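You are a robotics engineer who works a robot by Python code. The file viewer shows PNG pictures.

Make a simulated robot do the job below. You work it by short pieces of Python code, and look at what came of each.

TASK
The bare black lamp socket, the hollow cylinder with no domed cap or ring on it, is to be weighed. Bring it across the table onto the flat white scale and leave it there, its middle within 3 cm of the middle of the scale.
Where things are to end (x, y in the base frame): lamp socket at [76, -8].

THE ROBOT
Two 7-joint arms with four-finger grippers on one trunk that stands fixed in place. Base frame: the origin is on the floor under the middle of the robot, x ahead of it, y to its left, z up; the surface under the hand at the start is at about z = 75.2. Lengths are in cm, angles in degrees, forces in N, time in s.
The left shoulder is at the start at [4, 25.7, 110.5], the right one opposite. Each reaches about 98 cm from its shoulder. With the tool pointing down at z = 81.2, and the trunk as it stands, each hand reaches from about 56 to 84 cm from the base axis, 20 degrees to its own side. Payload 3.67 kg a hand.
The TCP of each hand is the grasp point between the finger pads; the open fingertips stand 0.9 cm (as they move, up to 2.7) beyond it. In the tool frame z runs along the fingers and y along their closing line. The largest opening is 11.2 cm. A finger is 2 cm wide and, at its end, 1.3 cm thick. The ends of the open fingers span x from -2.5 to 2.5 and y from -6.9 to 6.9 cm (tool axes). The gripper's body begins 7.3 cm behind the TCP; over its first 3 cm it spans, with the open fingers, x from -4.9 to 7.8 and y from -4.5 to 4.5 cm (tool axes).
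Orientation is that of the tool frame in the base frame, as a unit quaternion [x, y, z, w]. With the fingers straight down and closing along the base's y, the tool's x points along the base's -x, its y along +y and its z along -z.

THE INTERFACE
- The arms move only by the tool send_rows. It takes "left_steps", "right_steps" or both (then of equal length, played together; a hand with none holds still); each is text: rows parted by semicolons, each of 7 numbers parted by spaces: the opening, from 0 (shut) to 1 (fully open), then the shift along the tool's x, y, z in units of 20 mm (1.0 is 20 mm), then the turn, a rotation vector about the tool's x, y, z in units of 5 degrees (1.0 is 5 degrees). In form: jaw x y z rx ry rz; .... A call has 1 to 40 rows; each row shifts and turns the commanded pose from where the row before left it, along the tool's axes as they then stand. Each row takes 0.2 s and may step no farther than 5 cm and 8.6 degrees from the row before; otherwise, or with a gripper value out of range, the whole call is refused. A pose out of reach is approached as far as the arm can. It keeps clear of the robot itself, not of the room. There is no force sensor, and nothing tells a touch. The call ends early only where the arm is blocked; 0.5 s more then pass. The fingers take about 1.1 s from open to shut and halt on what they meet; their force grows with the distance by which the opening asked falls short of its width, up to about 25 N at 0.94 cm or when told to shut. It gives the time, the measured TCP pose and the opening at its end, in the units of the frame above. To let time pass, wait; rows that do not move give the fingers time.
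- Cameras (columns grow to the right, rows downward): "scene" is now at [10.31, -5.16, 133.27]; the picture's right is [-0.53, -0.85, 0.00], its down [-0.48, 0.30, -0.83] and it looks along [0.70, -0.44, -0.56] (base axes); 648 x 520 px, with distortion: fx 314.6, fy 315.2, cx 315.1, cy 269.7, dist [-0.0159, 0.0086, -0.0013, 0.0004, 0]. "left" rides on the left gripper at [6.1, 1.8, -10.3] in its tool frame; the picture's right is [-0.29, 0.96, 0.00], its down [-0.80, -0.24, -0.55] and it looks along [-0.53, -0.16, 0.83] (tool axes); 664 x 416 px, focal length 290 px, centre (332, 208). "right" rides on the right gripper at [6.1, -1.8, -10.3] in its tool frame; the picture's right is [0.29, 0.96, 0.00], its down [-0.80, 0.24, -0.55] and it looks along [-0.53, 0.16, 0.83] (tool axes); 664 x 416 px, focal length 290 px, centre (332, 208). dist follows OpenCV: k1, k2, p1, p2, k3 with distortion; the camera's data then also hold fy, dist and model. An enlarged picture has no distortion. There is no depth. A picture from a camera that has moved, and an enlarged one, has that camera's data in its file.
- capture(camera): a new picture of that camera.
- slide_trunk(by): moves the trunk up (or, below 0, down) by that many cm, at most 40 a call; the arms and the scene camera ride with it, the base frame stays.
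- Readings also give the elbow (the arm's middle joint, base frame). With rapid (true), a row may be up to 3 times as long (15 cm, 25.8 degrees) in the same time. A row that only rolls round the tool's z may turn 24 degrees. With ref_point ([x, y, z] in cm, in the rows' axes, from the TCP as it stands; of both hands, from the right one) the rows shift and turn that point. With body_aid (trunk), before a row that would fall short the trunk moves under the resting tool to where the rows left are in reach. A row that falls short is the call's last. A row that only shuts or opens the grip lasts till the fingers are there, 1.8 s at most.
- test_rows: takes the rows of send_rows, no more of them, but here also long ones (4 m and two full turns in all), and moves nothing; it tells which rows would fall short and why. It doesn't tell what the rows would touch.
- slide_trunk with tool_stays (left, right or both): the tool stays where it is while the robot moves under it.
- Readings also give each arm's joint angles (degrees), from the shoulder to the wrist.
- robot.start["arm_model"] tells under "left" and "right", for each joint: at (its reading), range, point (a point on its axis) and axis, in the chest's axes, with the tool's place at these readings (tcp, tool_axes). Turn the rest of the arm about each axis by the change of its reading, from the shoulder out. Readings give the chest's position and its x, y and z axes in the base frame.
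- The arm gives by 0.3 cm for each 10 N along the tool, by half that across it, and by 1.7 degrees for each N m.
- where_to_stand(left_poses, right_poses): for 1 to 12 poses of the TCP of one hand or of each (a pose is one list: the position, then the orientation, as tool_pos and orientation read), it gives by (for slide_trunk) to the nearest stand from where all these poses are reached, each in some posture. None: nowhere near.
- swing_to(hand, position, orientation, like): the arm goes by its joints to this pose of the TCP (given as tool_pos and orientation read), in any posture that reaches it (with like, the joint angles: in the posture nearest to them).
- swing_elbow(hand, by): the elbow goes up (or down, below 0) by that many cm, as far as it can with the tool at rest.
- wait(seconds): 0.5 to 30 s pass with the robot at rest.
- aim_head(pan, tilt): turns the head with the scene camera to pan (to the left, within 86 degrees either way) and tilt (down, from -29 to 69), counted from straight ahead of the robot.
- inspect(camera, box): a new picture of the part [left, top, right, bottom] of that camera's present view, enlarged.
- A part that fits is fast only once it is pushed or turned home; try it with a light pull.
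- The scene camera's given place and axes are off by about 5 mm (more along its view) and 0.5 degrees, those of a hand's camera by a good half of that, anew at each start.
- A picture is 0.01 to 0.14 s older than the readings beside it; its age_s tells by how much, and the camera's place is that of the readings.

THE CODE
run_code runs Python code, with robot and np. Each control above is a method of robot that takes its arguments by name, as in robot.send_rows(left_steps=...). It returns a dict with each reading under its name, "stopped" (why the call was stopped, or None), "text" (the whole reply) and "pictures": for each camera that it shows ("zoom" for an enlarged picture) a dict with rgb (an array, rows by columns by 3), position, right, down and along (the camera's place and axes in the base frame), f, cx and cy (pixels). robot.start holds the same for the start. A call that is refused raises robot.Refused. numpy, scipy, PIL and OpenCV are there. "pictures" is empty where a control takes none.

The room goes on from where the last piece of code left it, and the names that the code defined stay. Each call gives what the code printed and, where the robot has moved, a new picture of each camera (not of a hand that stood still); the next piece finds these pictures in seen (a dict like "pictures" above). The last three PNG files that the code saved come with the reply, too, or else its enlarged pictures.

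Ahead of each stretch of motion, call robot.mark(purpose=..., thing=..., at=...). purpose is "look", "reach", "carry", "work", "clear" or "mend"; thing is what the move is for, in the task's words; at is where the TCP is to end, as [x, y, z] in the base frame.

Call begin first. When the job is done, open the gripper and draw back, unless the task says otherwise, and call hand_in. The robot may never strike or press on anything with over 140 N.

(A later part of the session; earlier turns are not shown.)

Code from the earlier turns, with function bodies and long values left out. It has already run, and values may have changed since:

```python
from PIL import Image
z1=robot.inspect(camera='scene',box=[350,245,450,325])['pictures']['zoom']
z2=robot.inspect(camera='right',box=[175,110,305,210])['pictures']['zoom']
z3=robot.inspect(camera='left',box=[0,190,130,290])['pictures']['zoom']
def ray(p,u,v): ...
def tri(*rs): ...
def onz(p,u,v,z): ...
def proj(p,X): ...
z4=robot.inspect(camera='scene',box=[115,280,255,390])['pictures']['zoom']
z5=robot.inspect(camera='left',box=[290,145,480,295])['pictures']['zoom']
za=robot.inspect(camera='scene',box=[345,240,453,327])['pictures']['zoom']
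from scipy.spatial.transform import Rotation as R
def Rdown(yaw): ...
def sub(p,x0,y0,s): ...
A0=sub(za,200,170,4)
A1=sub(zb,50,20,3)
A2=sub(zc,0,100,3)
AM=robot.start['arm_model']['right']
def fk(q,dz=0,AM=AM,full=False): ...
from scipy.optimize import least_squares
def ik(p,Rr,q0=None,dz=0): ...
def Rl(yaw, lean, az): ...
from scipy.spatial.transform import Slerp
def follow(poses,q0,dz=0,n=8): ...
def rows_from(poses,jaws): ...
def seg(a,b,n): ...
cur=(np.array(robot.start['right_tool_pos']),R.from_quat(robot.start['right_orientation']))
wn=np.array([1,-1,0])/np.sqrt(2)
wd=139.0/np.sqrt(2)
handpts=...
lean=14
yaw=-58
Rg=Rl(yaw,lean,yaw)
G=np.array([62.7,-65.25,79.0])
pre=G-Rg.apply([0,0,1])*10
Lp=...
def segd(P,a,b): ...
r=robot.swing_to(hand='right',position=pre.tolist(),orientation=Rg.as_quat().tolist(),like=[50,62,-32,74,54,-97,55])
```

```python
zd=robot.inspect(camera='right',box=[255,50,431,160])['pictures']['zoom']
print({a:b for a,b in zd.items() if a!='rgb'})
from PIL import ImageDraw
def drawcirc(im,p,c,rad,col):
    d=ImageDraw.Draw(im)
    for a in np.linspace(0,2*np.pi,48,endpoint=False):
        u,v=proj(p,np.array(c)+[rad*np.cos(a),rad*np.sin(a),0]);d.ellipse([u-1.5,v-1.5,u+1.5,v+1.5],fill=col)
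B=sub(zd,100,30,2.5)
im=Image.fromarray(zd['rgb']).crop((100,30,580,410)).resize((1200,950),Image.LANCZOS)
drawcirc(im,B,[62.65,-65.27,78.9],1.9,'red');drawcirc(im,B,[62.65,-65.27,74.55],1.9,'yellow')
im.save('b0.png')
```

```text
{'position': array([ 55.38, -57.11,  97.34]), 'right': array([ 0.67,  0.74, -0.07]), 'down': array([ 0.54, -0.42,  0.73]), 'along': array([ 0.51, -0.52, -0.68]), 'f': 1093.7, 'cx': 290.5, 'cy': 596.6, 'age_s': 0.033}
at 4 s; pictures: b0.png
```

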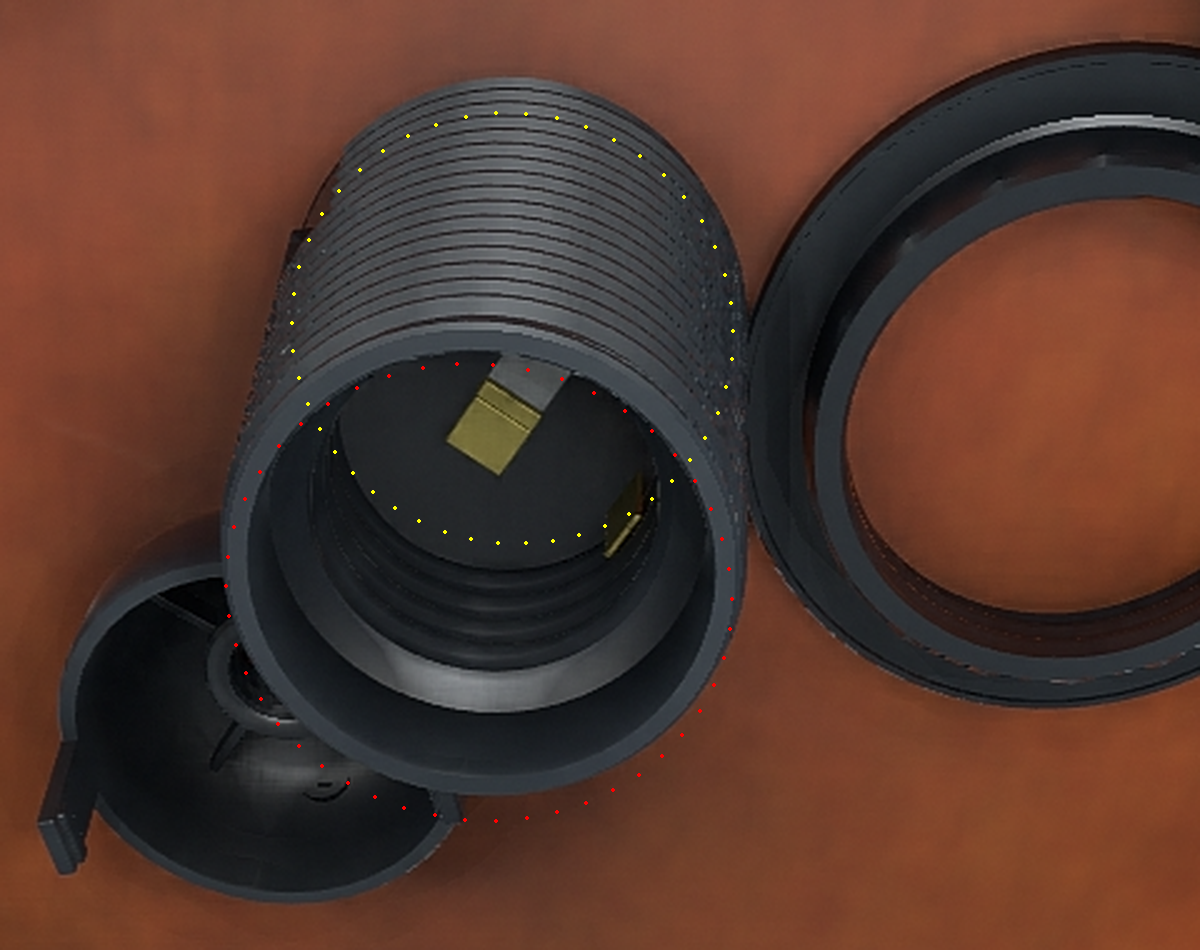

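```python
topB=[(222,555),(490,793),(736,560),(480,326),(300,400),(660,722),(290,715),(650,390)]
baseB=[(510,77),(400,107),(620,110),(700,187)]
topA=[(421,615),(610,452),(872,690),(690,845),(500,778),(800,528),(470,495)]
baseA=[(740,250),(880,292),(968,400),(988,480)]
def res(x):
    o=[]
    for p,pts,z,rr in ((B,topB,x[2],x[4]),(B,baseB,x[3],x[4]+0.03),(A1,topA,x[2],x[4]),(A1,baseA,x[3],x[4]+0.03)):
        for u,v in pts: o.append(np.linalg.norm(onz(p,u,v,z)[:2]-x[:2])-rr)
    return o
s=least_squares(res,[62.6,-65.2,78.9,74.5,1.9]);print(s.x,np.abs(s.fun).max())
print('prong',tri(ray(B,60,843),ray(A1,72,440)))
print('brass',tri(ray(B,500,474),ray(A1,684,554)),tri(ray(B,447,440),ray(A1,677,501)))
print('ring top',tri(ray(zd,544,201),ray(z2,386,341)))
print('cap2 centre',onz(B,268,735,76),onz(A1,310,502,76))
Rr=seen['right']
print('wall',[onz(Rr,u,v,s.x[3]) for u,v in [(195,166),(400,185),(660,207)]])
```

```text
[ 62.35 -65.03  79.32  75.31   1.88] 0.19790318556072473
prong (array([ 62.7 , -70.4 ,  77.54]), [0.17, 0.17])
brass (array([ 62.82, -65.42,  76.73]), [0.14, 0.14]) (array([ 62.32, -65.54,  76.74]), [0.13, 0.13])
ring top (array([ 67.07, -62.08,  73.71]), [0.11, 0.11])
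cap2 centre [ 63.53 -68.89  76.  ] [ 63.82 -68.98  76.  ]
wall [array([ 58.89, -80.78,  75.31]), array([ 73.68, -66.28,  75.31]), array([ 92.11, -47.81,  75.31])]
at 4 s; pictures: none, as the robot has not moved
```

```python
def pose(r,h='right'): return (np.array(r[h+'_tool_pos'],float),R.from_quat(r[h+'_orientation']))
def ease(a,b,n):
    sl=Slerp([0,1],R.concatenate([a[1],b[1]]));t=np.linspace(0,1,n+1)[1:];t=0.5*t+0.5*(3*t**2-2*t**3)
    return [(np.array(a[0])*(1-k)+np.array(b[0])*k,sl(min(k,1))) for k in t]
cur=pose(r)
G=np.array([62.33,-64.98,78.2])-1.45*Rg.apply([0,0,1]);print(G)
Pd=[cur]+ease(cur,(G,Rg),8)
Rp=Rl(8,14,8)
P=Pd+seg((G,Rg),([62,-63.5,86],Rg),3);P+=seg(P[-1],([75.6,-8,85],Rp),15);P+=seg(P[-1],([75.6,-8,78.5],Rp),3)
Lc=pose(r,'left');PL=[Lc]*9+seg(Lc,([50,12,106.3],Lc[1]),8);PL+=[PL[-1]]*(len(P)-len(PL))
print(robot.test_rows(right_steps=rows_from(P,[0.5]*99),left_steps=rows_from(PL,[1]*99))['text'])
print('left still:',robot.test_rows(right_steps=rows_from(P,[0.5]*99))['text'])
robot.mark(purpose='reach',thing='bare black lamp socket',at=G.tolist())
r=robot.send_rows(right_steps=rows_from(Pd,[0.5]*99));print(r['text'])
robot.inspect(camera='scene',box=[345,235,453,322]);
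```

```text
[ 62.14 -64.68  79.61]
every row is in reach
left still: every row is in reach
t: 6.4
left_tool_pos: [50.06, -8.93, 106.28]
left_orientation: [0.0, 1.0, 0.001, -0.001]
left_width: 11.18
left_joint angles: [97.3, 8.4, -73.1, 85.0, -84.2, 108.3, -101.4]
left_elbow: [38.87, 27.87, 115.92]
right_tool_pos: [62.3, -64.73, 79.86]
right_orientation: [0.479, 0.869, -0.058, 0.107]
right_width: 5.61
right_joint angles: [43.1, 59.6, -30.9, 70.3, 52.3, -88.6, 54.5]
right_elbow: [19.46, -55.21, 98.34]
right joints allow a turn about the tool's z of: [170.0, -230.0]
trunk travel left (down, up): [-22.5, 28.9]
chest position: [0.58, -0.32, 110.3]
chest axes: [[1.0, 0.0, -0.0049], [0.0, 1.0, 0.0026], [0.0049, -0.0026, 1.0]]
head pan, tilt: [-31.9, 33.9]
at 6 s; pictures: scene, right, 042_zoom.png
```

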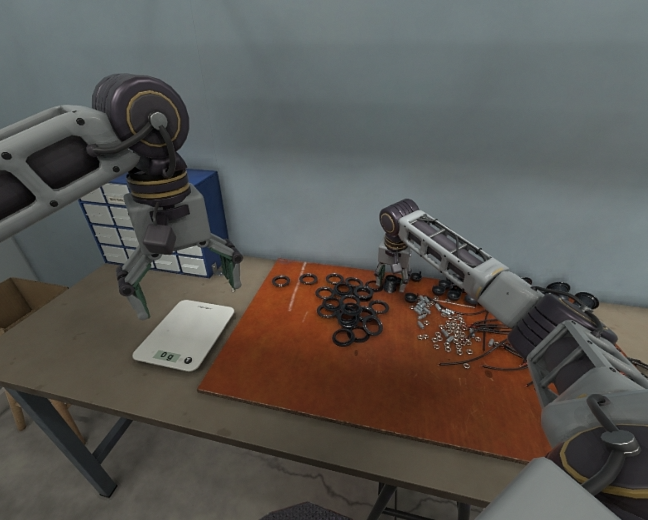

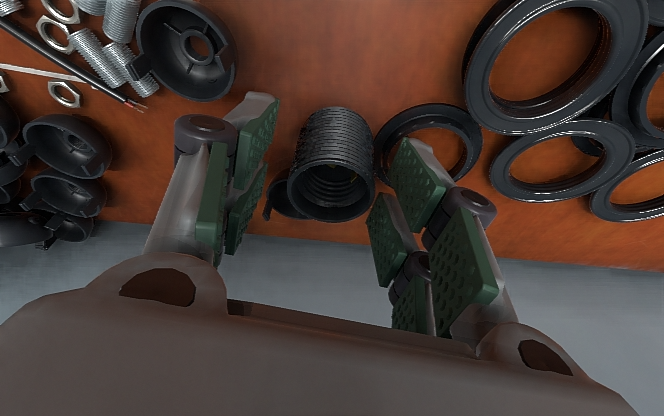

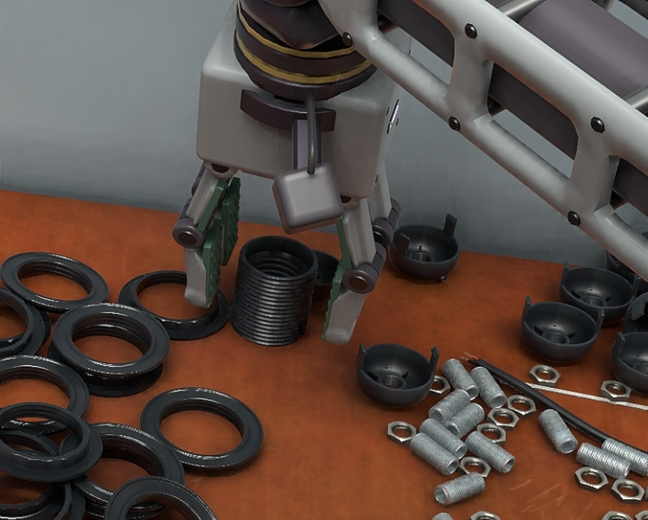

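```python
C=seen['right'];cur=pose(r)
def tool(X,ps): return ps[1].inv().apply(np.array(X)-ps[0])
def ony(p,u,v,y,ps):
    o,d=ray(p,u,v);o=tool(o,ps);d=ps[1].inv().apply(d);return o+d*(y-o[1])/d[1]
print('tips',ony(C,279,102,-2.8,cur),ony(C,274,135,-2.8,cur),ony(C,267,165,-2.8,cur),ony(C,402,138,2.8,cur),ony(C,388,175,2.8,cur),ony(C,380,194,2.8,cur),ony(C,367,222,2.8,cur))
ze=robot.inspect(camera='right',box=[230,90,440,240])['pictures']['zoom']
im=Image.fromarray(ze['rgb']).resize((1328,832),Image.LANCZOS);E=sub(ze,0,0,2)
drawcirc(im,E,[62.35,-65.03,79.32],1.88,'red');drawcirc(im,E,[62.35,-65.03,75.3],1.9,'yellow');im.save('c0.png')
print(tool([62.35,-65.03,79.32],cur),tool([62.35,-65.03,75.3],cur))
```

```text
tips [ 3.89 -2.8  -1.59] [ 2.71 -2.8  -1.17] [ 1.79 -2.8  -1.54] [2.52 2.8  3.46] [0.6  2.8  3.07] [-0.53  2.8   2.98] [-2.48  2.8   3.01]
[-0.14 -0.12  0.59] [ 0.83 -0.13  4.49]
at 6 s; pictures: c0.png
```

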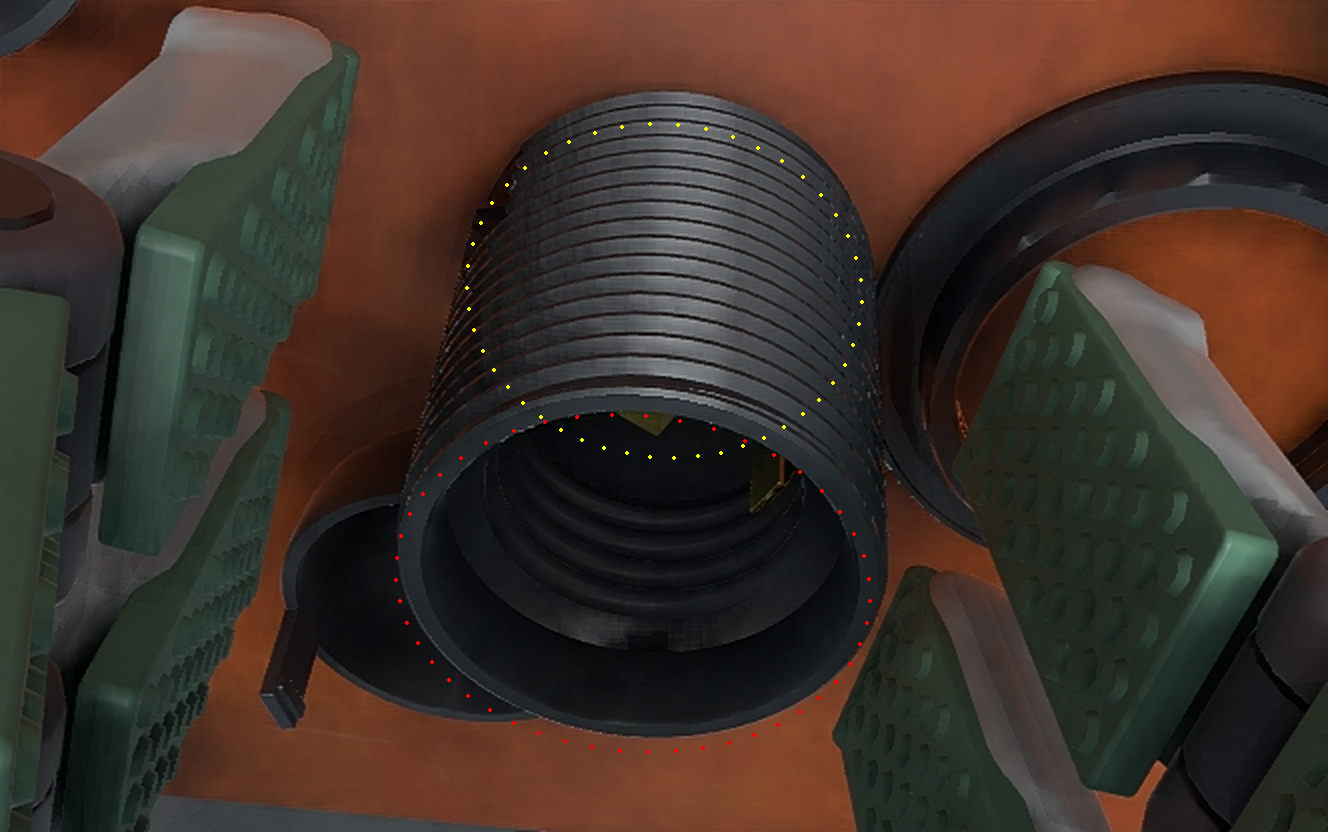

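```python
topE=[(398,550),(650,738),(880,570),(635,392),(500,415),(770,420),(480,690),(810,690)]
baseE=[(675,92),(570,118),(780,120),(850,200)]
def res2(x):
    o=[]
    for p,pts,z,rr in ((B,topB,x[2],x[4]),(B,baseB,x[3],x[4]+0.05),(E,topE,x[2],x[4]),(E,baseE,x[3],x[4]+0.05)):
        for u,v in pts: o.append(np.linalg.norm(onz(p,u,v,z)[:2]-x[:2])-rr)
    return o
s2=least_squares(res2,[62.6,-65.2,78.9,74.5,1.9]);print(s2.x,np.abs(s2.fun).max())
robot.mark(purpose='reach',thing='bare black lamp socket',at=cur[0].tolist())
r=robot.send_rows(right_steps='0 0 0 0 0 0 0');print(r['text'])
rg=r
zf=robot.inspect(camera='right',box=[230,90,440,240])['pictures']['zoom']
robot.inspect(camera='scene',box=[345,235,453,322]);
```

```text
[ 62.38 -65.02  79.09  74.88   1.9 ] 0.08686593574001988
t: 7.0
left_tool_pos: [50.05, -8.93, 106.29]
left_orientation: [0.0, 1.0, 0.001, -0.001]
left_width: 11.18
left_joint angles: [97.3, 8.4, -73.1, 85.0, -84.2, 108.3, -101.4]
left_elbow: [38.87, 27.87, 115.92]
right_tool_pos: [62.3, -64.74, 79.87]
right_orientation: [0.478, 0.869, -0.062, 0.106]
right_width: 3.73
right_joint angles: [43.4, 59.4, -31.1, 70.1, 51.9, -88.9, 54.4]
right_elbow: [19.51, -54.86, 98.3]
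right joints allow a turn about the tool's z of: [170.0, -230.0]
trunk travel left (down, up): [-22.5, 28.9]
chest position: [0.56, -0.31, 110.3]
chest axes: [[1.0, 0.0, -0.0047], [0.0, 1.0, 0.0026], [0.0047, -0.0026, 1.0]]
head pan, tilt: [-31.9, 33.9]
at 7 s; pictures: scene, right, 046_zoom.png, 047_zoom.png
```

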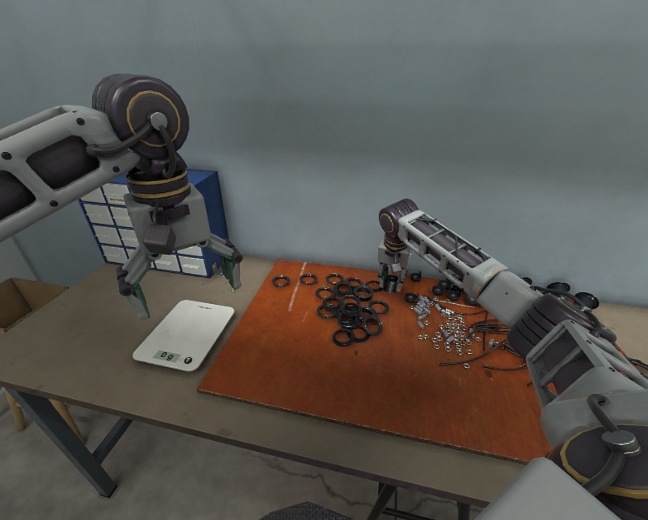

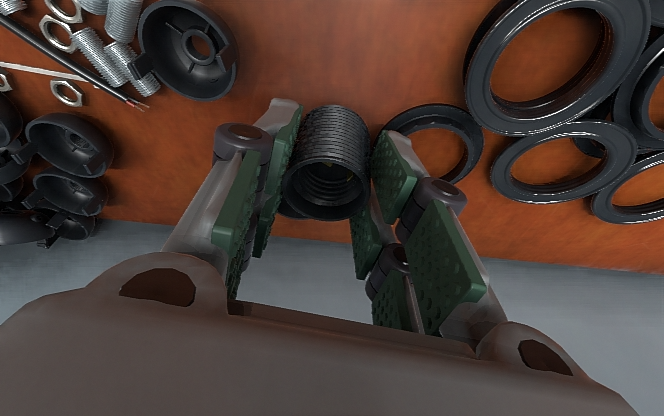

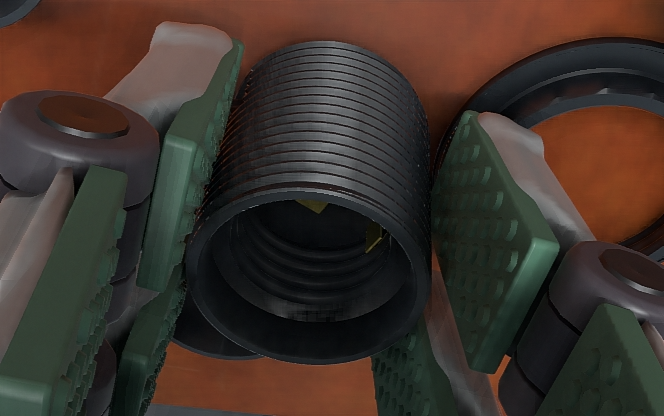

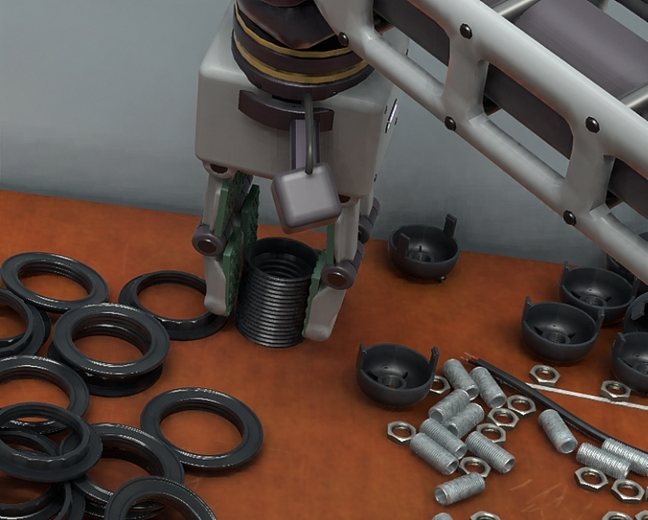

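```python
from scipy.interpolate import BSpline
cur=pose(rg);Lc=pose(rg,'left')
base_t=tool([62.38,-65.02,75.0],cur);print('base in tool',base_t)
turn=66
Rp=R.from_euler('z',turn,degrees=True)*cur[1]
off=Rp.apply(base_t);H=np.array([76.2,-8.0,79.5])-off;print(H)
cp=np.array([cur[0],cur[0]+[0,0,4],cur[0]+[-0.5,2,9],[69,-38,89.5],H+[-1,-5,4],H])
k=3;kn=np.r_[[0]*k,np.linspace(0,1,len(cp)-k+1),[1]*k];sp=BSpline(kn,cp,k)
u=np.linspace(0,1,600);X=sp(u);sl=np.r_[0,np.cumsum(np.linalg.norm(np.diff(X,axis=0),axis=1))]
n=22;t=np.linspace(0,1,n+1);ss=(0.15*t+0.85*(3*t**2-2*t**3))*sl[-1]
Pp=np.array([np.interp(ss,sl,X[:,i]) for i in range(3)]).T
fr=np.clip((Pp[:,1]-cur[0][1])/(H[1]-cur[0][1]),0,1)
P=[(p,R.from_euler('z',turn*f,degrees=True)*cur[1]) for p,f in zip(Pp,fr)]
print(Pp.round(1).tolist(),np.diff(ss).max())
PL=[Lc]+ease(Lc,(Lc[0]+[0,17,0],Lc[1]),10);PL+=[PL[-1]]*(len(P)-len(PL))
rs,ls=rows_from(P,[0]*99),rows_from(PL,[1]*99)
tt=robot.test_rows(right_steps=rs,left_steps=ls)['text'];print(tt)
if 'every row is in reach' in tt:
    robot.mark(purpose='carry',thing='bare black lamp socket',at=[float(H[0]),float(H[1]),79.5])
    r=robot.send_rows(right_steps=rs,left_steps=ls);print(r['text'])
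```

```text
base in tool [ 0.92 -0.05  4.79]
[75.91 -7.96 84.37]
[[62.3, -64.7, 79.9], [62.3, -64.7, 80.6], [62.3, -64.6, 82.0], [62.3, -64.1, 83.9], [62.4, -62.8, 85.9], [62.9, -60.3, 87.3], [63.6, -57.3, 88.2], [64.4, -53.9, 88.7], [65.4, -50.3, 89.0], [66.5, -46.5, 89.1], [67.5, -42.5, 89.2], [68.6, -38.5, 89.1], [69.6, -34.5, 89.1], [70.6, -30.5, 89.0], [71.6, -26.7, 88.8], [72.5, -23.0, 88.5], [73.3, -19.6, 88.1], [74.0, -16.5, 87.6], [74.7, -13.7, 87.0], [75.2, -11.5, 86.3], [75.5, -9.7, 85.5], [75.8, -8.6, 84.8], [75.9, -8.0, 84.4]] 4.154314457991951
every row is in reach
t: 12.4
left_tool_pos: [50.02, 8.26, 106.28]
left_orientation: [0.0, 1.0, 0.0, -0.001]
left_width: 11.18
left_joint angles: [103.9, 35.5, -80.7, 103.1, -74.9, 104.0, -109.6]
left_elbow: [33.73, 43.27, 118.25]
right_tool_pos: [75.78, -7.89, 84.46]
right_orientation: [-0.073, 0.99, 0.006, 0.124]
right_width: 3.73
right_joint angles: [67.2, 11.6, -53.2, 60.5, 46.8, -91.2, 27.7]
right_elbow: [36.94, -30.13, 98.84]
left joints allow a turn about the tool's z of: [60.0, -290.0]
right joints allow a turn about the tool's z of: [170.0, -200.0]
trunk travel left (down, up): [-22.5, 28.9]
chest position: [0.56, 0.07, 110.32]
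chest axes: [[1.0, 0.0, -0.0055], [0.0, 1.0, -0.0004], [0.0055, 0.0004, 1.0]]
head pan, tilt: [-31.9, 33.9]
at 12 s; pictures: scene, right, left
```

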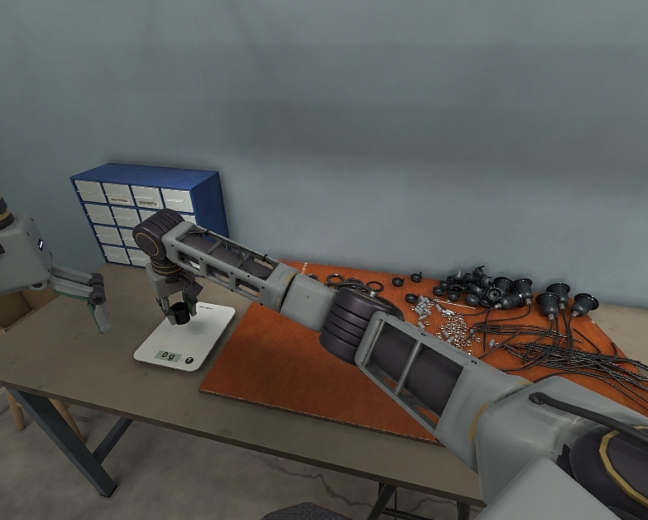

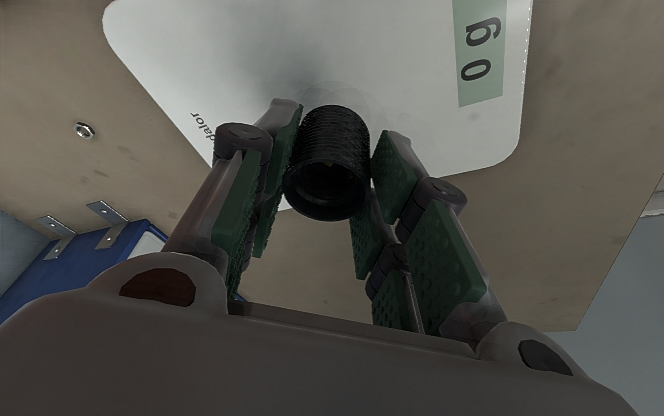

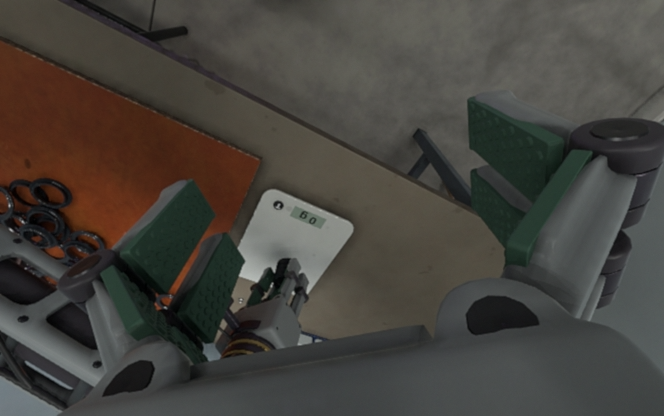

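```python
C2=seen['right'];L2=seen['left'];S2=seen['scene']
zg=robot.inspect(camera='right',box=[400,0,600,125])['pictures']['zoom']
zh=robot.inspect(camera='left',box=[210,180,386,290])['pictures']['zoom']
zi=robot.inspect(camera='scene',box=[115,280,255,390])['pictures']['zoom']
```

```text
at 12 s; pictures: 052_zoom.png, 053_zoom.png, 054_zoom.png
```

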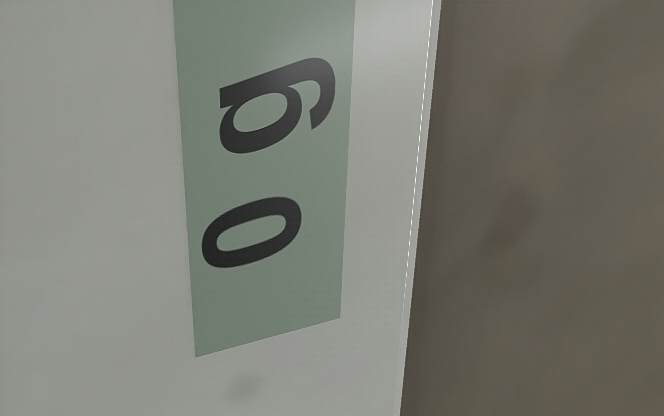

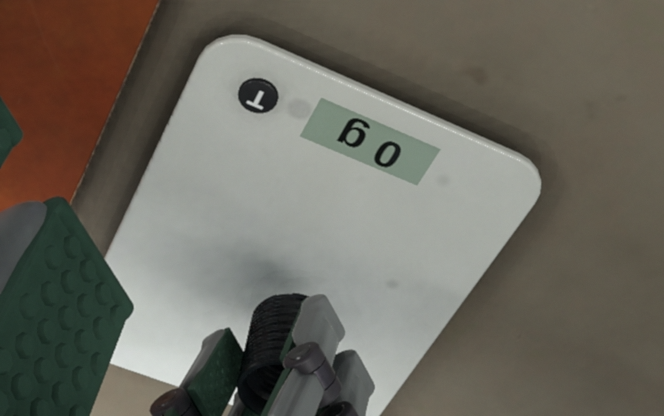

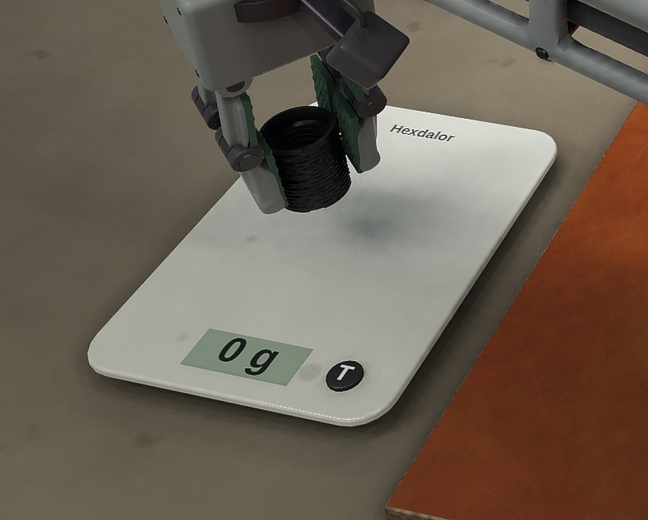

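```python
obs={
'a':[('s',z4,205,330),('s',zi,209,328),('l',z5,426,168),('l',zh,418,185),('r',zg,196,357)],
'd':[('s',z4,176,364),('s',zi,181,363),('l',z5,448,138),('l',zh,440,150),('r',zg,340,317)],
'b':[('s',z4,308,351),('s',zi,313,349),('l',z5,342,127),('l',zh,300,135)],
'c':[('s',z4,283,387),('s',zi,288,386),('l',z5,364,96),('l',zh,321,98)],
'spot':[('s',z4,247,240),('s',zi,251,239),('l',z5,386,248),('l',zh,392,284)],
'spot2':[('s',zi,183,337),('l',z5,446,164),('l',zh,443,181),('r',zg,243,386)],
'nut':[('s',z4,547,55),('l',z5,135,389),('r',C2,84,130)],
'top':[('s',A0,313,240),('r',A1,646,648),('l',A2,782,622),('r',B,479,556),('r',E,639,556)],
'prong':[('s',A0,584,203),('r',A1,72,440),('l',A2,505,642),('r',B,60,843),('r',E,283,708)],
'brass':[('r',B,500,474),('r',E,659,436)],
'cap1':[('s',z1,392,352),('r',z2,301,60),('l',z3,83,102)],
}
for k,v in obs.items(): print(k,tri(*[ray(p,a,b) for _,p,a,b in v]))
names=list(obs);ci={'s':0,'l':1,'r':2}
def adj(p,e):
    M=np.array([p['right'],p['down'],p['along']]).T;q=dict(p);q['position']=p['position']+M@e[:3]
    M=M@R.from_rotvec(np.radians(e[3:])).as_matrix();q['right'],q['down'],q['along']=M.T;return q
sig=np.array([[.4,.4,.7,.4,.4,.4],[.25]*6,[.25]*6])
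def rb(x):
    e=x[:18].reshape(3,6);X=x[18:].reshape(-1,3);o=list((e/sig).ravel())
    for i,k in enumerate(names):
        for c,p,u,v in obs[k]:
            o0,d=ray(adj(p,e[ci[c]]),u,v);w=X[i]-o0;o+=list(np.cross(w,d)/(0.05+0.0012*np.linalg.norm(w)))
    zs=X[:6,2];o+=list((zs-zs.mean())/0.05)
    return np.array(o)
x0=np.r_[np.zeros(18),np.concatenate([tri(*[ray(p,a,b) for _,p,a,b in obs[k]])[0] for k in names])]
sb=least_squares(rb,x0);cov=np.linalg.inv(sb.jac.T@sb.jac);print(sb.x[:18].reshape(3,6),sb.cost)
for i,k in enumerate(names): print(k,sb.x[18+3*i:21+3*i],np.sqrt(np.diag(cov))[18+3*i:21+3*i])
zs=sb.x[20];e=sb.x[:18].reshape(3,6)
c=[onz(adj(z5,e[1]),u,v,zs) for u,v in [(298,36),(531,155),(335,383),(120,300)]];print(c,np.mean(c,0))
c=[onz(adj(z4,e[0]),u,v,zs) for u,v in [(70,371),(375,433),(565,136),(316,96)]];print(c,np.mean(c,0))
```

```text
a (array([73.58, -0.66, 75.26]), [0.31, 0.29, 0.23, 0.45, 0.41])
d (array([71.77,  0.94, 75.41]), [0.32, 0.29, 0.2, 0.46, 0.37])
b (array([69.18, -4.88, 75.5 ]), [0.34, 0.28, 0.21, 0.42])
c (array([67.68, -3.29, 75.26]), [0.32, 0.31, 0.18, 0.45])
spot (array([78.91, -3.77, 75.64]), [0.32, 0.32, 0.23, 0.42])
spot2 (array([73.63,  0.47, 75.36]), [0.41, 0.2, 0.38, 0.39])
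nut (array([ 85.89, -23.47,  76.23]), [0.56, 0.36, 0.25])
top (array([ 62.77, -65.15,  78.59]), [0.54, 0.19, 0.5, 0.29, 0.23])
prong (array([ 62.95, -70.44,  77.21]), [0.69, 0.2, 0.39, 0.28, 0.3])
brass (array([ 62.75, -65.32,  76.66]), [0.0, 0.0])
cap1 (array([ 55.65, -66.48,  75.11]), [0.52, 0.24, 0.47])
[[ 0.09 -0.18  0.05  0.27  0.25  0.08]
 [-0.19 -0.05  0.12  0.02 -0.05  0.21]
 [ 0.19  0.25  0.15  0.07  0.05  0.18]] 6.456195637951
a [73.26 -1.05 75.97] [0.13 0.14 0.22]
d [71.56  0.57 75.98] [0.13 0.14 0.22]
b [68.98 -5.27 75.97] [0.14 0.14 0.22]
c [67.34 -3.68 75.96] [0.14 0.14 0.22]
spot [78.77 -4.22 75.97] [0.17 0.15 0.22]
spot2 [73.34  0.14 75.97] [0.14 0.14 0.22]
nut [ 87.61 -24.41  74.92] [0.55 0.32 0.5 ]
top [ 62.59 -64.9   79.12] [0.15 0.15 0.26]
prong [ 62.8  -70.14  77.73] [0.14 0.18 0.26]
brass [ 63.08 -65.3   76.75] [0.25 0.24 0.48]
cap1 [ 55.32 -66.13  75.78] [0.15 0.19 0.3 ]
[array([62.66, -6.49, 75.97]), array([74.15,  5.11, 75.97]), array([90.09, -9.8 , 75.97]), array([ 77.88, -22.08,  75.97])] [76.19 -8.31 75.97]
[array([73.97,  5.15, 75.97]), array([62.08, -6.81, 75.97]), array([ 77.87, -22.21,  75.97]), array([ 89.75, -10.37,  75.97])] [75.92 -8.56 75.97]
at 12 s; pictures: none, as the robot has not moved
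```

```python
cur=pose(r);g=pose(rg)
print('socket axis',(cur[1]*g[1].inv()).apply([0,0,1]))
base_t=tool([62.38,-65.02,74.92],g)
T=np.array([76.1,-8.25,75.95])-Rp.apply(base_t);print(T)
robot.mark(purpose='carry',thing='bare black lamp socket',at=T.tolist())
sl_=Slerp([0,1],R.concatenate([cur[1],Rp]))
P=[cur]+[(cur[0]+(T-cur[0])*f,sl_(f)) for f in (0.25,0.55,0.78,0.92,1.0)]
r=robot.send_rows(right_steps=rows_from(P,[0]*9));print(r['text'])
robot.inspect(camera='scene',box=[115,280,255,390]);
zj=robot.inspect(camera='right',box=[230,90,440,240])['pictures']['zoom']
robot.inspect(camera='left',box=[210,180,386,290]);
```

```text
socket axis [-0. -0.  1.]
[75.81 -8.21 80.9 ]
t: 13.9
left_tool_pos: [50.02, 8.24, 106.28]
left_orientation: [0.0, 1.0, 0.0, -0.001]
left_width: 11.18
left_joint angles: [103.9, 35.5, -80.7, 103.0, -74.9, 104.0, -109.6]
left_elbow: [33.6, 43.31, 118.52]
right_tool_pos: [76.0, -8.3, 80.75]
right_orientation: [-0.073, 0.99, 0.006, 0.124]
right_width: 3.73
right_joint angles: [64.5, 11.7, -53.7, 59.3, 45.5, -87.8, 27.0]
right_elbow: [36.58, -30.2, 97.24]
right joints allow a turn about the tool's z of: [170.0, -200.0]
trunk travel left (down, up): [-22.5, 28.9]
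chest position: [0.56, 0.07, 110.32]
chest axes: [[1.0, 0.0, -0.0055], [0.0, 1.0, -0.0003], [0.0055, 0.0003, 1.0]]
head pan, tilt: [-31.9, 33.9]
at 14 s; pictures: scene, right, 056_zoom.png, 057_zoom.png, 058_zoom.png
```

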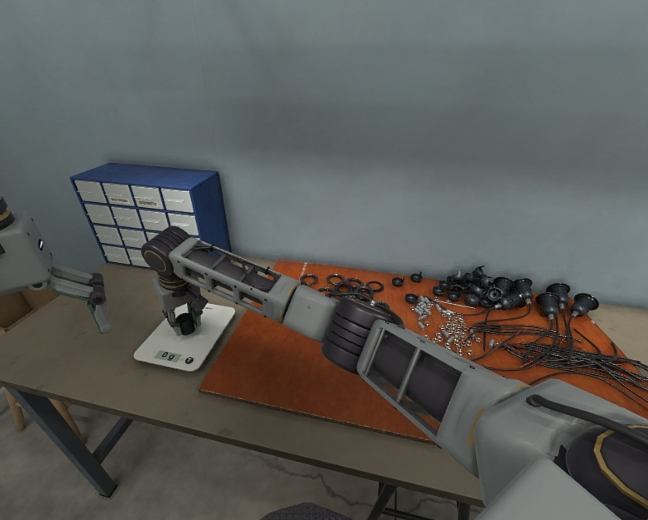

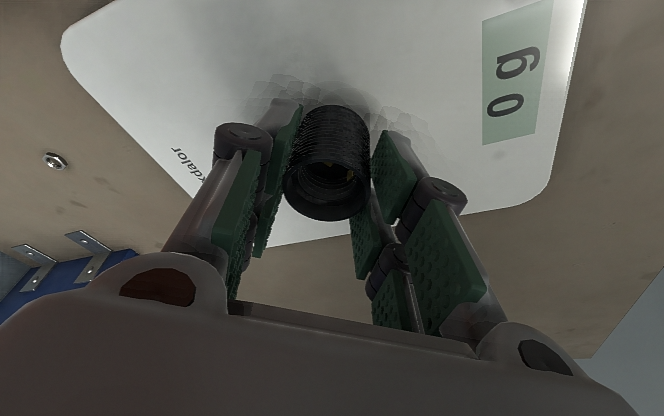

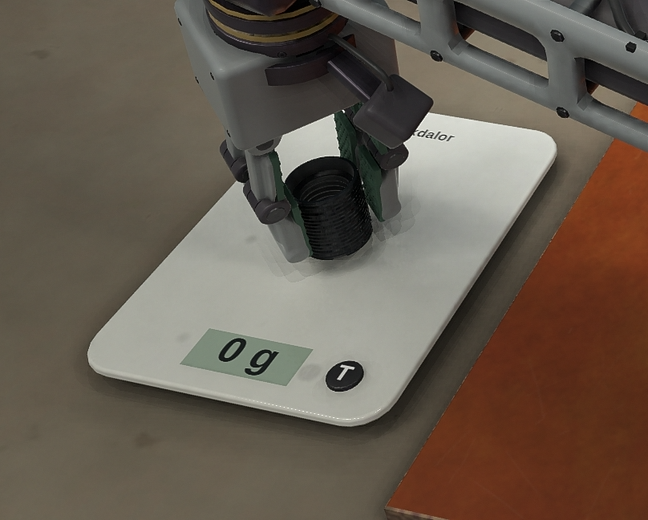

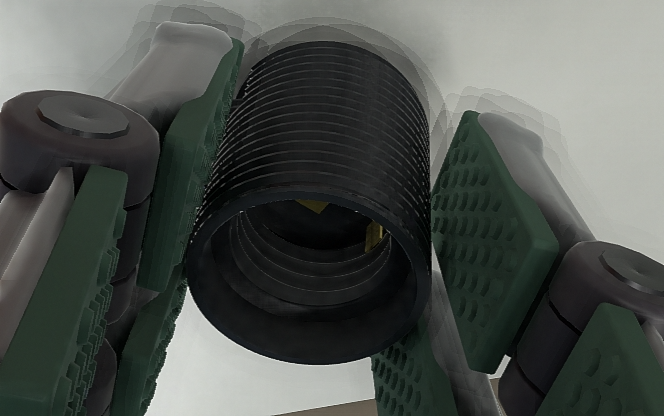

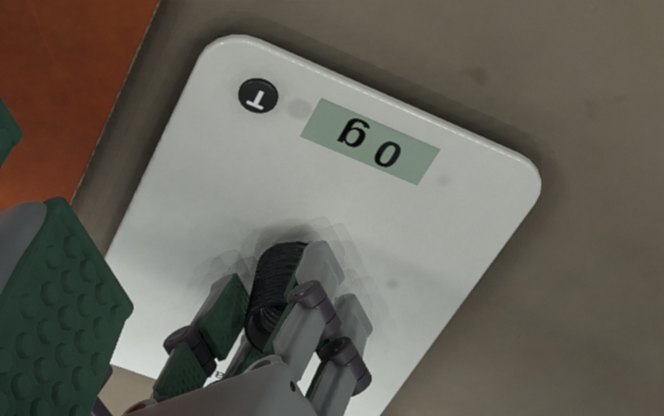

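```python
zk=robot.inspect(camera='right',box=[430,0,660,160])['pictures']['zoom']
zl=robot.inspect(camera='right',box=[20,110,220,235])['pictures']['zoom']
zm=robot.inspect(camera='scene',box=[130,290,238,377])['pictures']['zoom']
print(zk['position'],zg['position'])
```

```text
[ 67.86 -11.3   89.23] [ 67.73 -11.06  93.15]
at 14 s; pictures: 060_zoom.png, 061_zoom.png, 062_zoom.png
```

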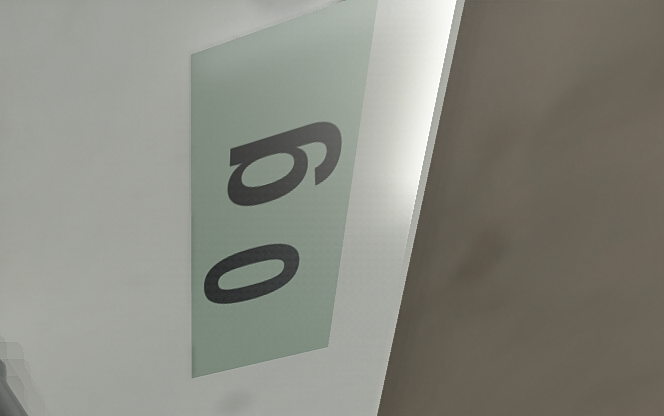

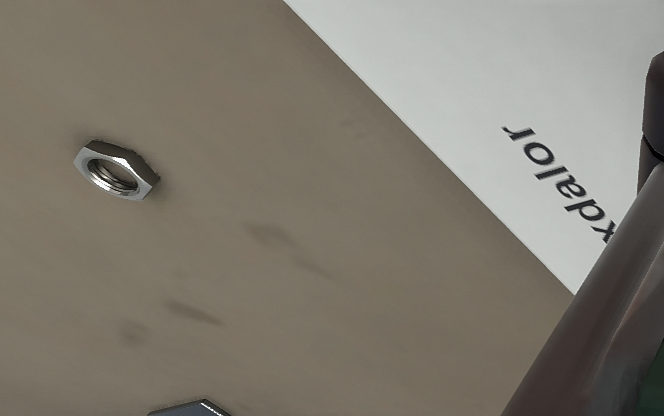

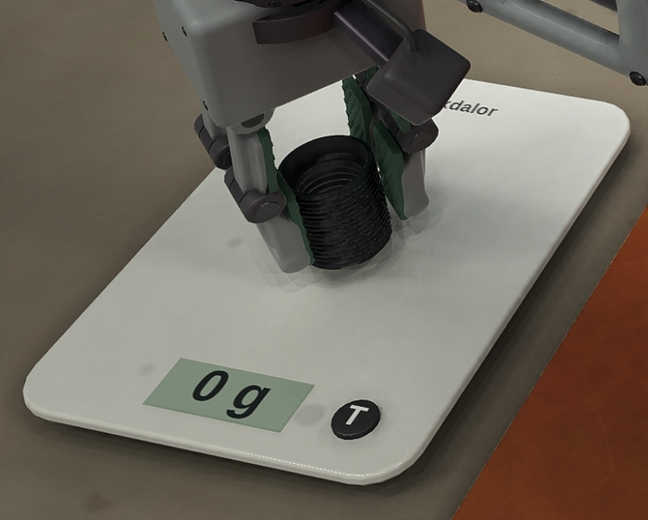

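```python
print(tri(ray(zg,196,357),ray(zk,192,378)),tri(ray(zg,340,317),ray(zk,328,346)))
obs['a']+=[('r',zk,192,378),('s',zm,181,359)];obs['d']+=[('r',zk,328,346),('s',zm,143,403)];obs['b']+=[('r',zk,191,55),('s',zm,314,386)];obs['spot2']+=[('r',zk,236,403)];obs['nut']+=[('r',zl,110,173)]
sb=least_squares(rb,sb.x);e=sb.x[:18].reshape(3,6);print(e,sb.cost,sb.x[18:].reshape(-1,3))
zn=robot.inspect(camera='left',box=[235,215,346,285])['pictures']['zoom']
# socket outline at the grasp, with the adjusted camera
def res3(x):
    o=[]
    for p,pts,z,rr in ((B,topB,x[2],x[4]),(B,baseB,x[3],x[4]+0.05),(E,topE,x[2],x[4]),(E,baseE,x[3],x[4]+0.05),(A1,topA,x[2],x[4]),(A1,baseA,x[3],x[4]+0.05)):
        for u,v in pts: o.append(np.linalg.norm(onz(adj(p,e[2]),u,v,z)[:2]-x[:2])-rr)
    return o
s3=least_squares(res3,s2.x);print(s3.x,np.abs(s3.fun).max())
cur=pose(r);bt=tool([s3.x[0],s3.x[1],s3.x[3]],g);bw=cur[0]+cur[1].apply(bt);print('base now',bw)
for nm,p,k in (('d0',zm,0),('d1',zn,1),('d2',zj,2)):
    im=Image.fromarray(p['rgb']);im=im.resize((im.width*2,im.height*2),Image.LANCZOS);q=adj(sub(p,0,0,2),e[k])
    drawcirc(im,q,bw,1.93,'red');drawcirc(im,q,bw+[0,0,s3.x[2]-s3.x[3]],1.9,'cyan');im.save(nm+'.png')
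```

```text
(array([72.91, -1.73, 76.47]), [0.01, 0.01]) (array([71.28, -0.06, 76.41]), [0.0, 0.0])
[[ 0.07 -0.21  0.04  0.25  0.25  0.11]
 [-0.19 -0.04  0.11  0.02 -0.03  0.23]
 [ 0.21  0.22  0.15  0.    0.06  0.21]] 8.598935695067311 [[ 73.23  -1.03  76.02]
 [ 71.54   0.59  76.04]
 [ 68.99  -5.24  76.02]
 [ 67.33  -3.65  76.02]
 [ 78.75  -4.2   76.03]
 [ 73.3    0.17  76.02]
 [ 87.8  -24.44  74.75]
 [ 62.59 -64.88  79.1 ]
 [ 62.81 -70.12  77.71]
 [ 63.11 -65.3   76.7 ]
 [ 55.32 -66.1   75.77]]
[ 62.63 -64.91  79.26  75.15   1.88] 0.12923069911206175
base now [76.3  -8.06 76.03]
at 14 s; pictures: d0.png, d1.png, d2.png
```

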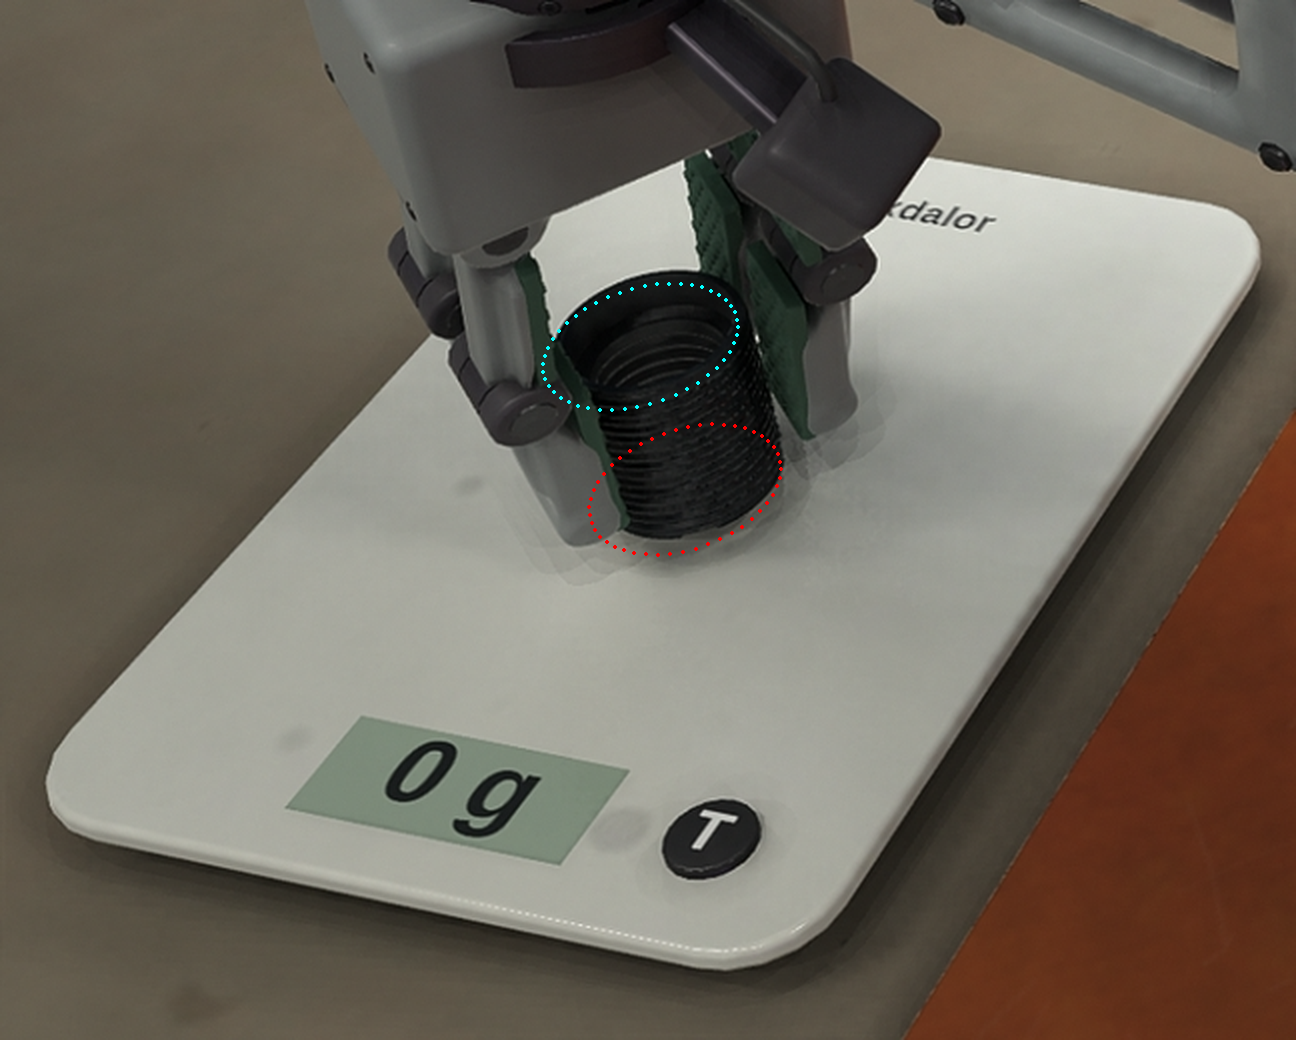

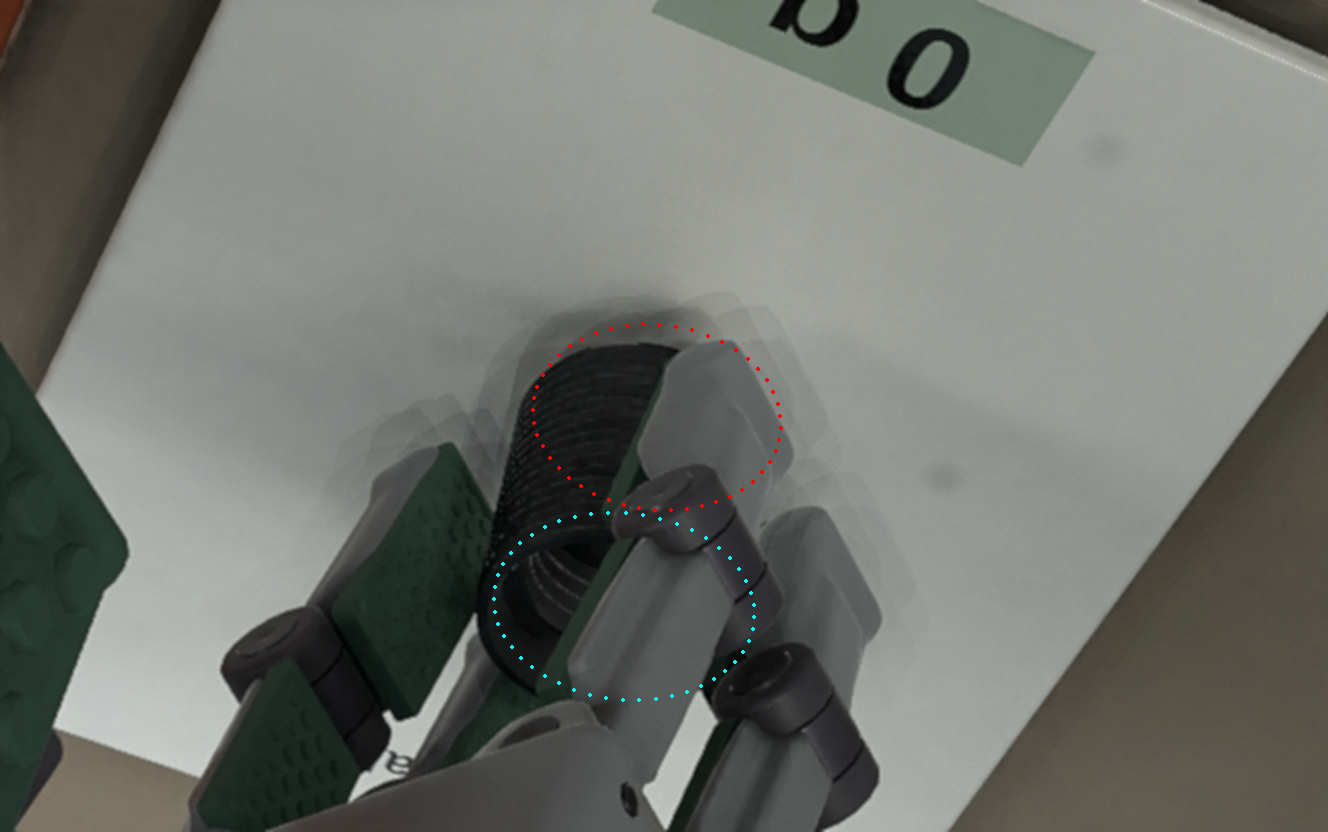

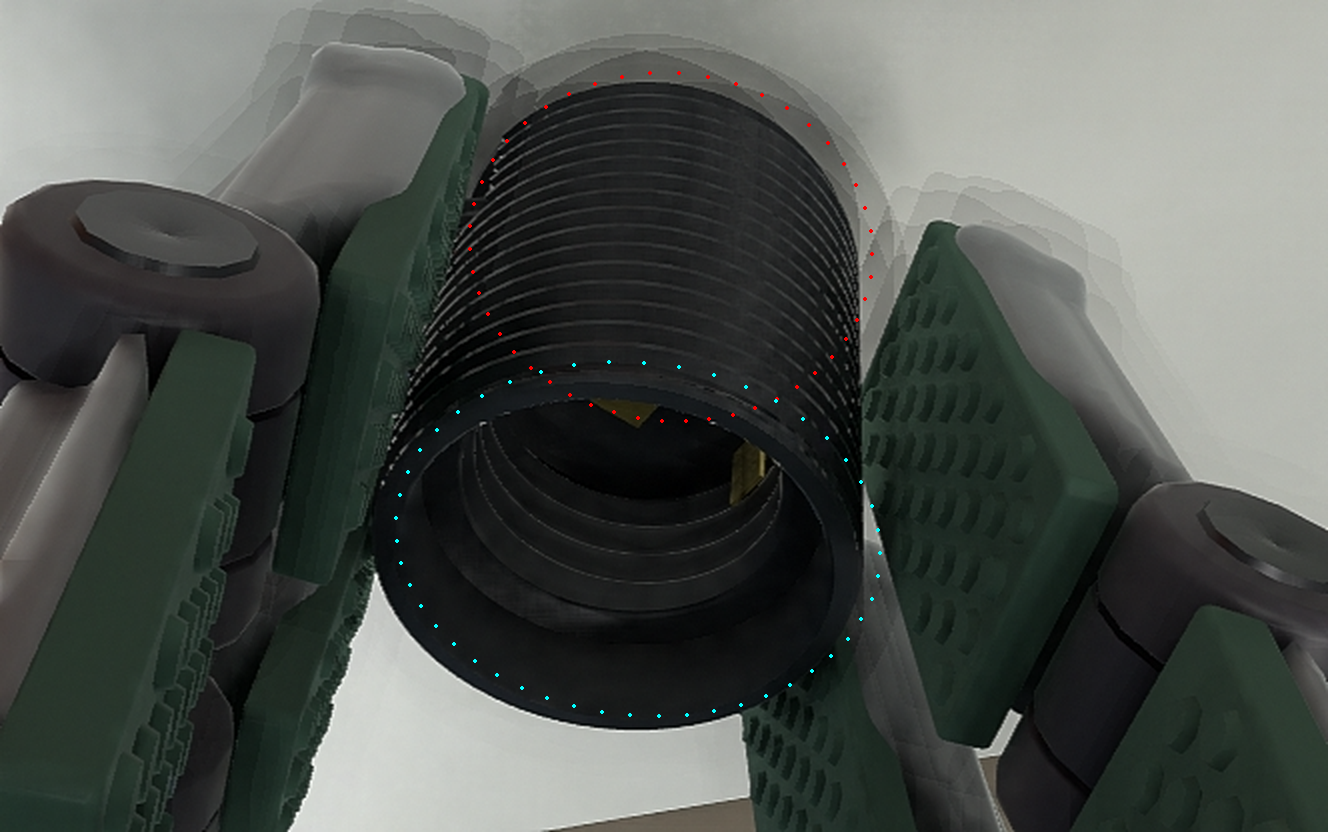

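```python
D=[adj(sub(p,0,0,2),e[k]) for p,k in ((zm,0),(zn,1),(zj,2))]
ed=[[(660,538),(700,534),(750,512),(780,475)],[(630,344),(570,354),(535,385),(675,349)],[(655,82),(560,103),(760,112),(830,180)]]
f=lambda x:[np.linalg.norm(onz(p,u,v,x[2])[:2]-x[:2])-1.92 for p,pts in zip(D,ed) for u,v in pts]
s4=least_squares(f,bw);print(s4.x,np.round(s4.fun,2))
gap=float(np.clip(s4.x[2]-76.02,0.25,0.55));print(gap)
robot.mark(purpose='carry',thing='bare black lamp socket',at=(cur[0]-[0,0,gap]).tolist())
P=[cur,(cur[0]-[0,0,gap*0.6],cur[1]),(cur[0]-[0,0,gap],cur[1])]
r=robot.send_rows(right_steps=rows_from(P,[0]*9));print(r['text'])
robot.inspect(camera='scene',box=[130,290,238,377]);
robot.inspect(camera='right',box=[230,90,440,240]);
```

```text
[76.28 -8.25 76.38] [-0.03  0.02  0.06 -0.01 -0.04  0.02 -0.03 -0.03  0.01 -0.05  0.02  0.01]
0.3636350428119641
t: 14.5
left_tool_pos: [50.02, 8.24, 106.28]
left_orientation: [0.0, 1.0, 0.0, -0.001]
left_width: 11.18
left_joint angles: [103.9, 35.5, -80.7, 103.0, -74.9, 104.0, -109.6]
left_elbow: [33.6, 43.31, 118.52]
right_tool_pos: [75.85, -8.56, 80.3]
right_orientation: [-0.072, 0.99, 0.006, 0.124]
right_width: 3.73
right_joint angles: [64.2, 11.9, -53.8, 59.5, 45.4, -87.6, 27.0]
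right_elbow: [36.14, -30.4, 97.33]
right joints allow a turn about the tool's z of: [170.0, -200.0]
trunk travel left (down, up): [-22.5, 28.9]
chest position: [0.55, 0.06, 110.32]
chest axes: [[1.0, 0.0, -0.0054], [0.0, 1.0, -0.0003], [0.0054, 0.0003, 1.0]]
head pan, tilt: [-31.9, 33.9]
at 15 s; pictures: scene, right, 065_zoom.png, 066_zoom.png
```

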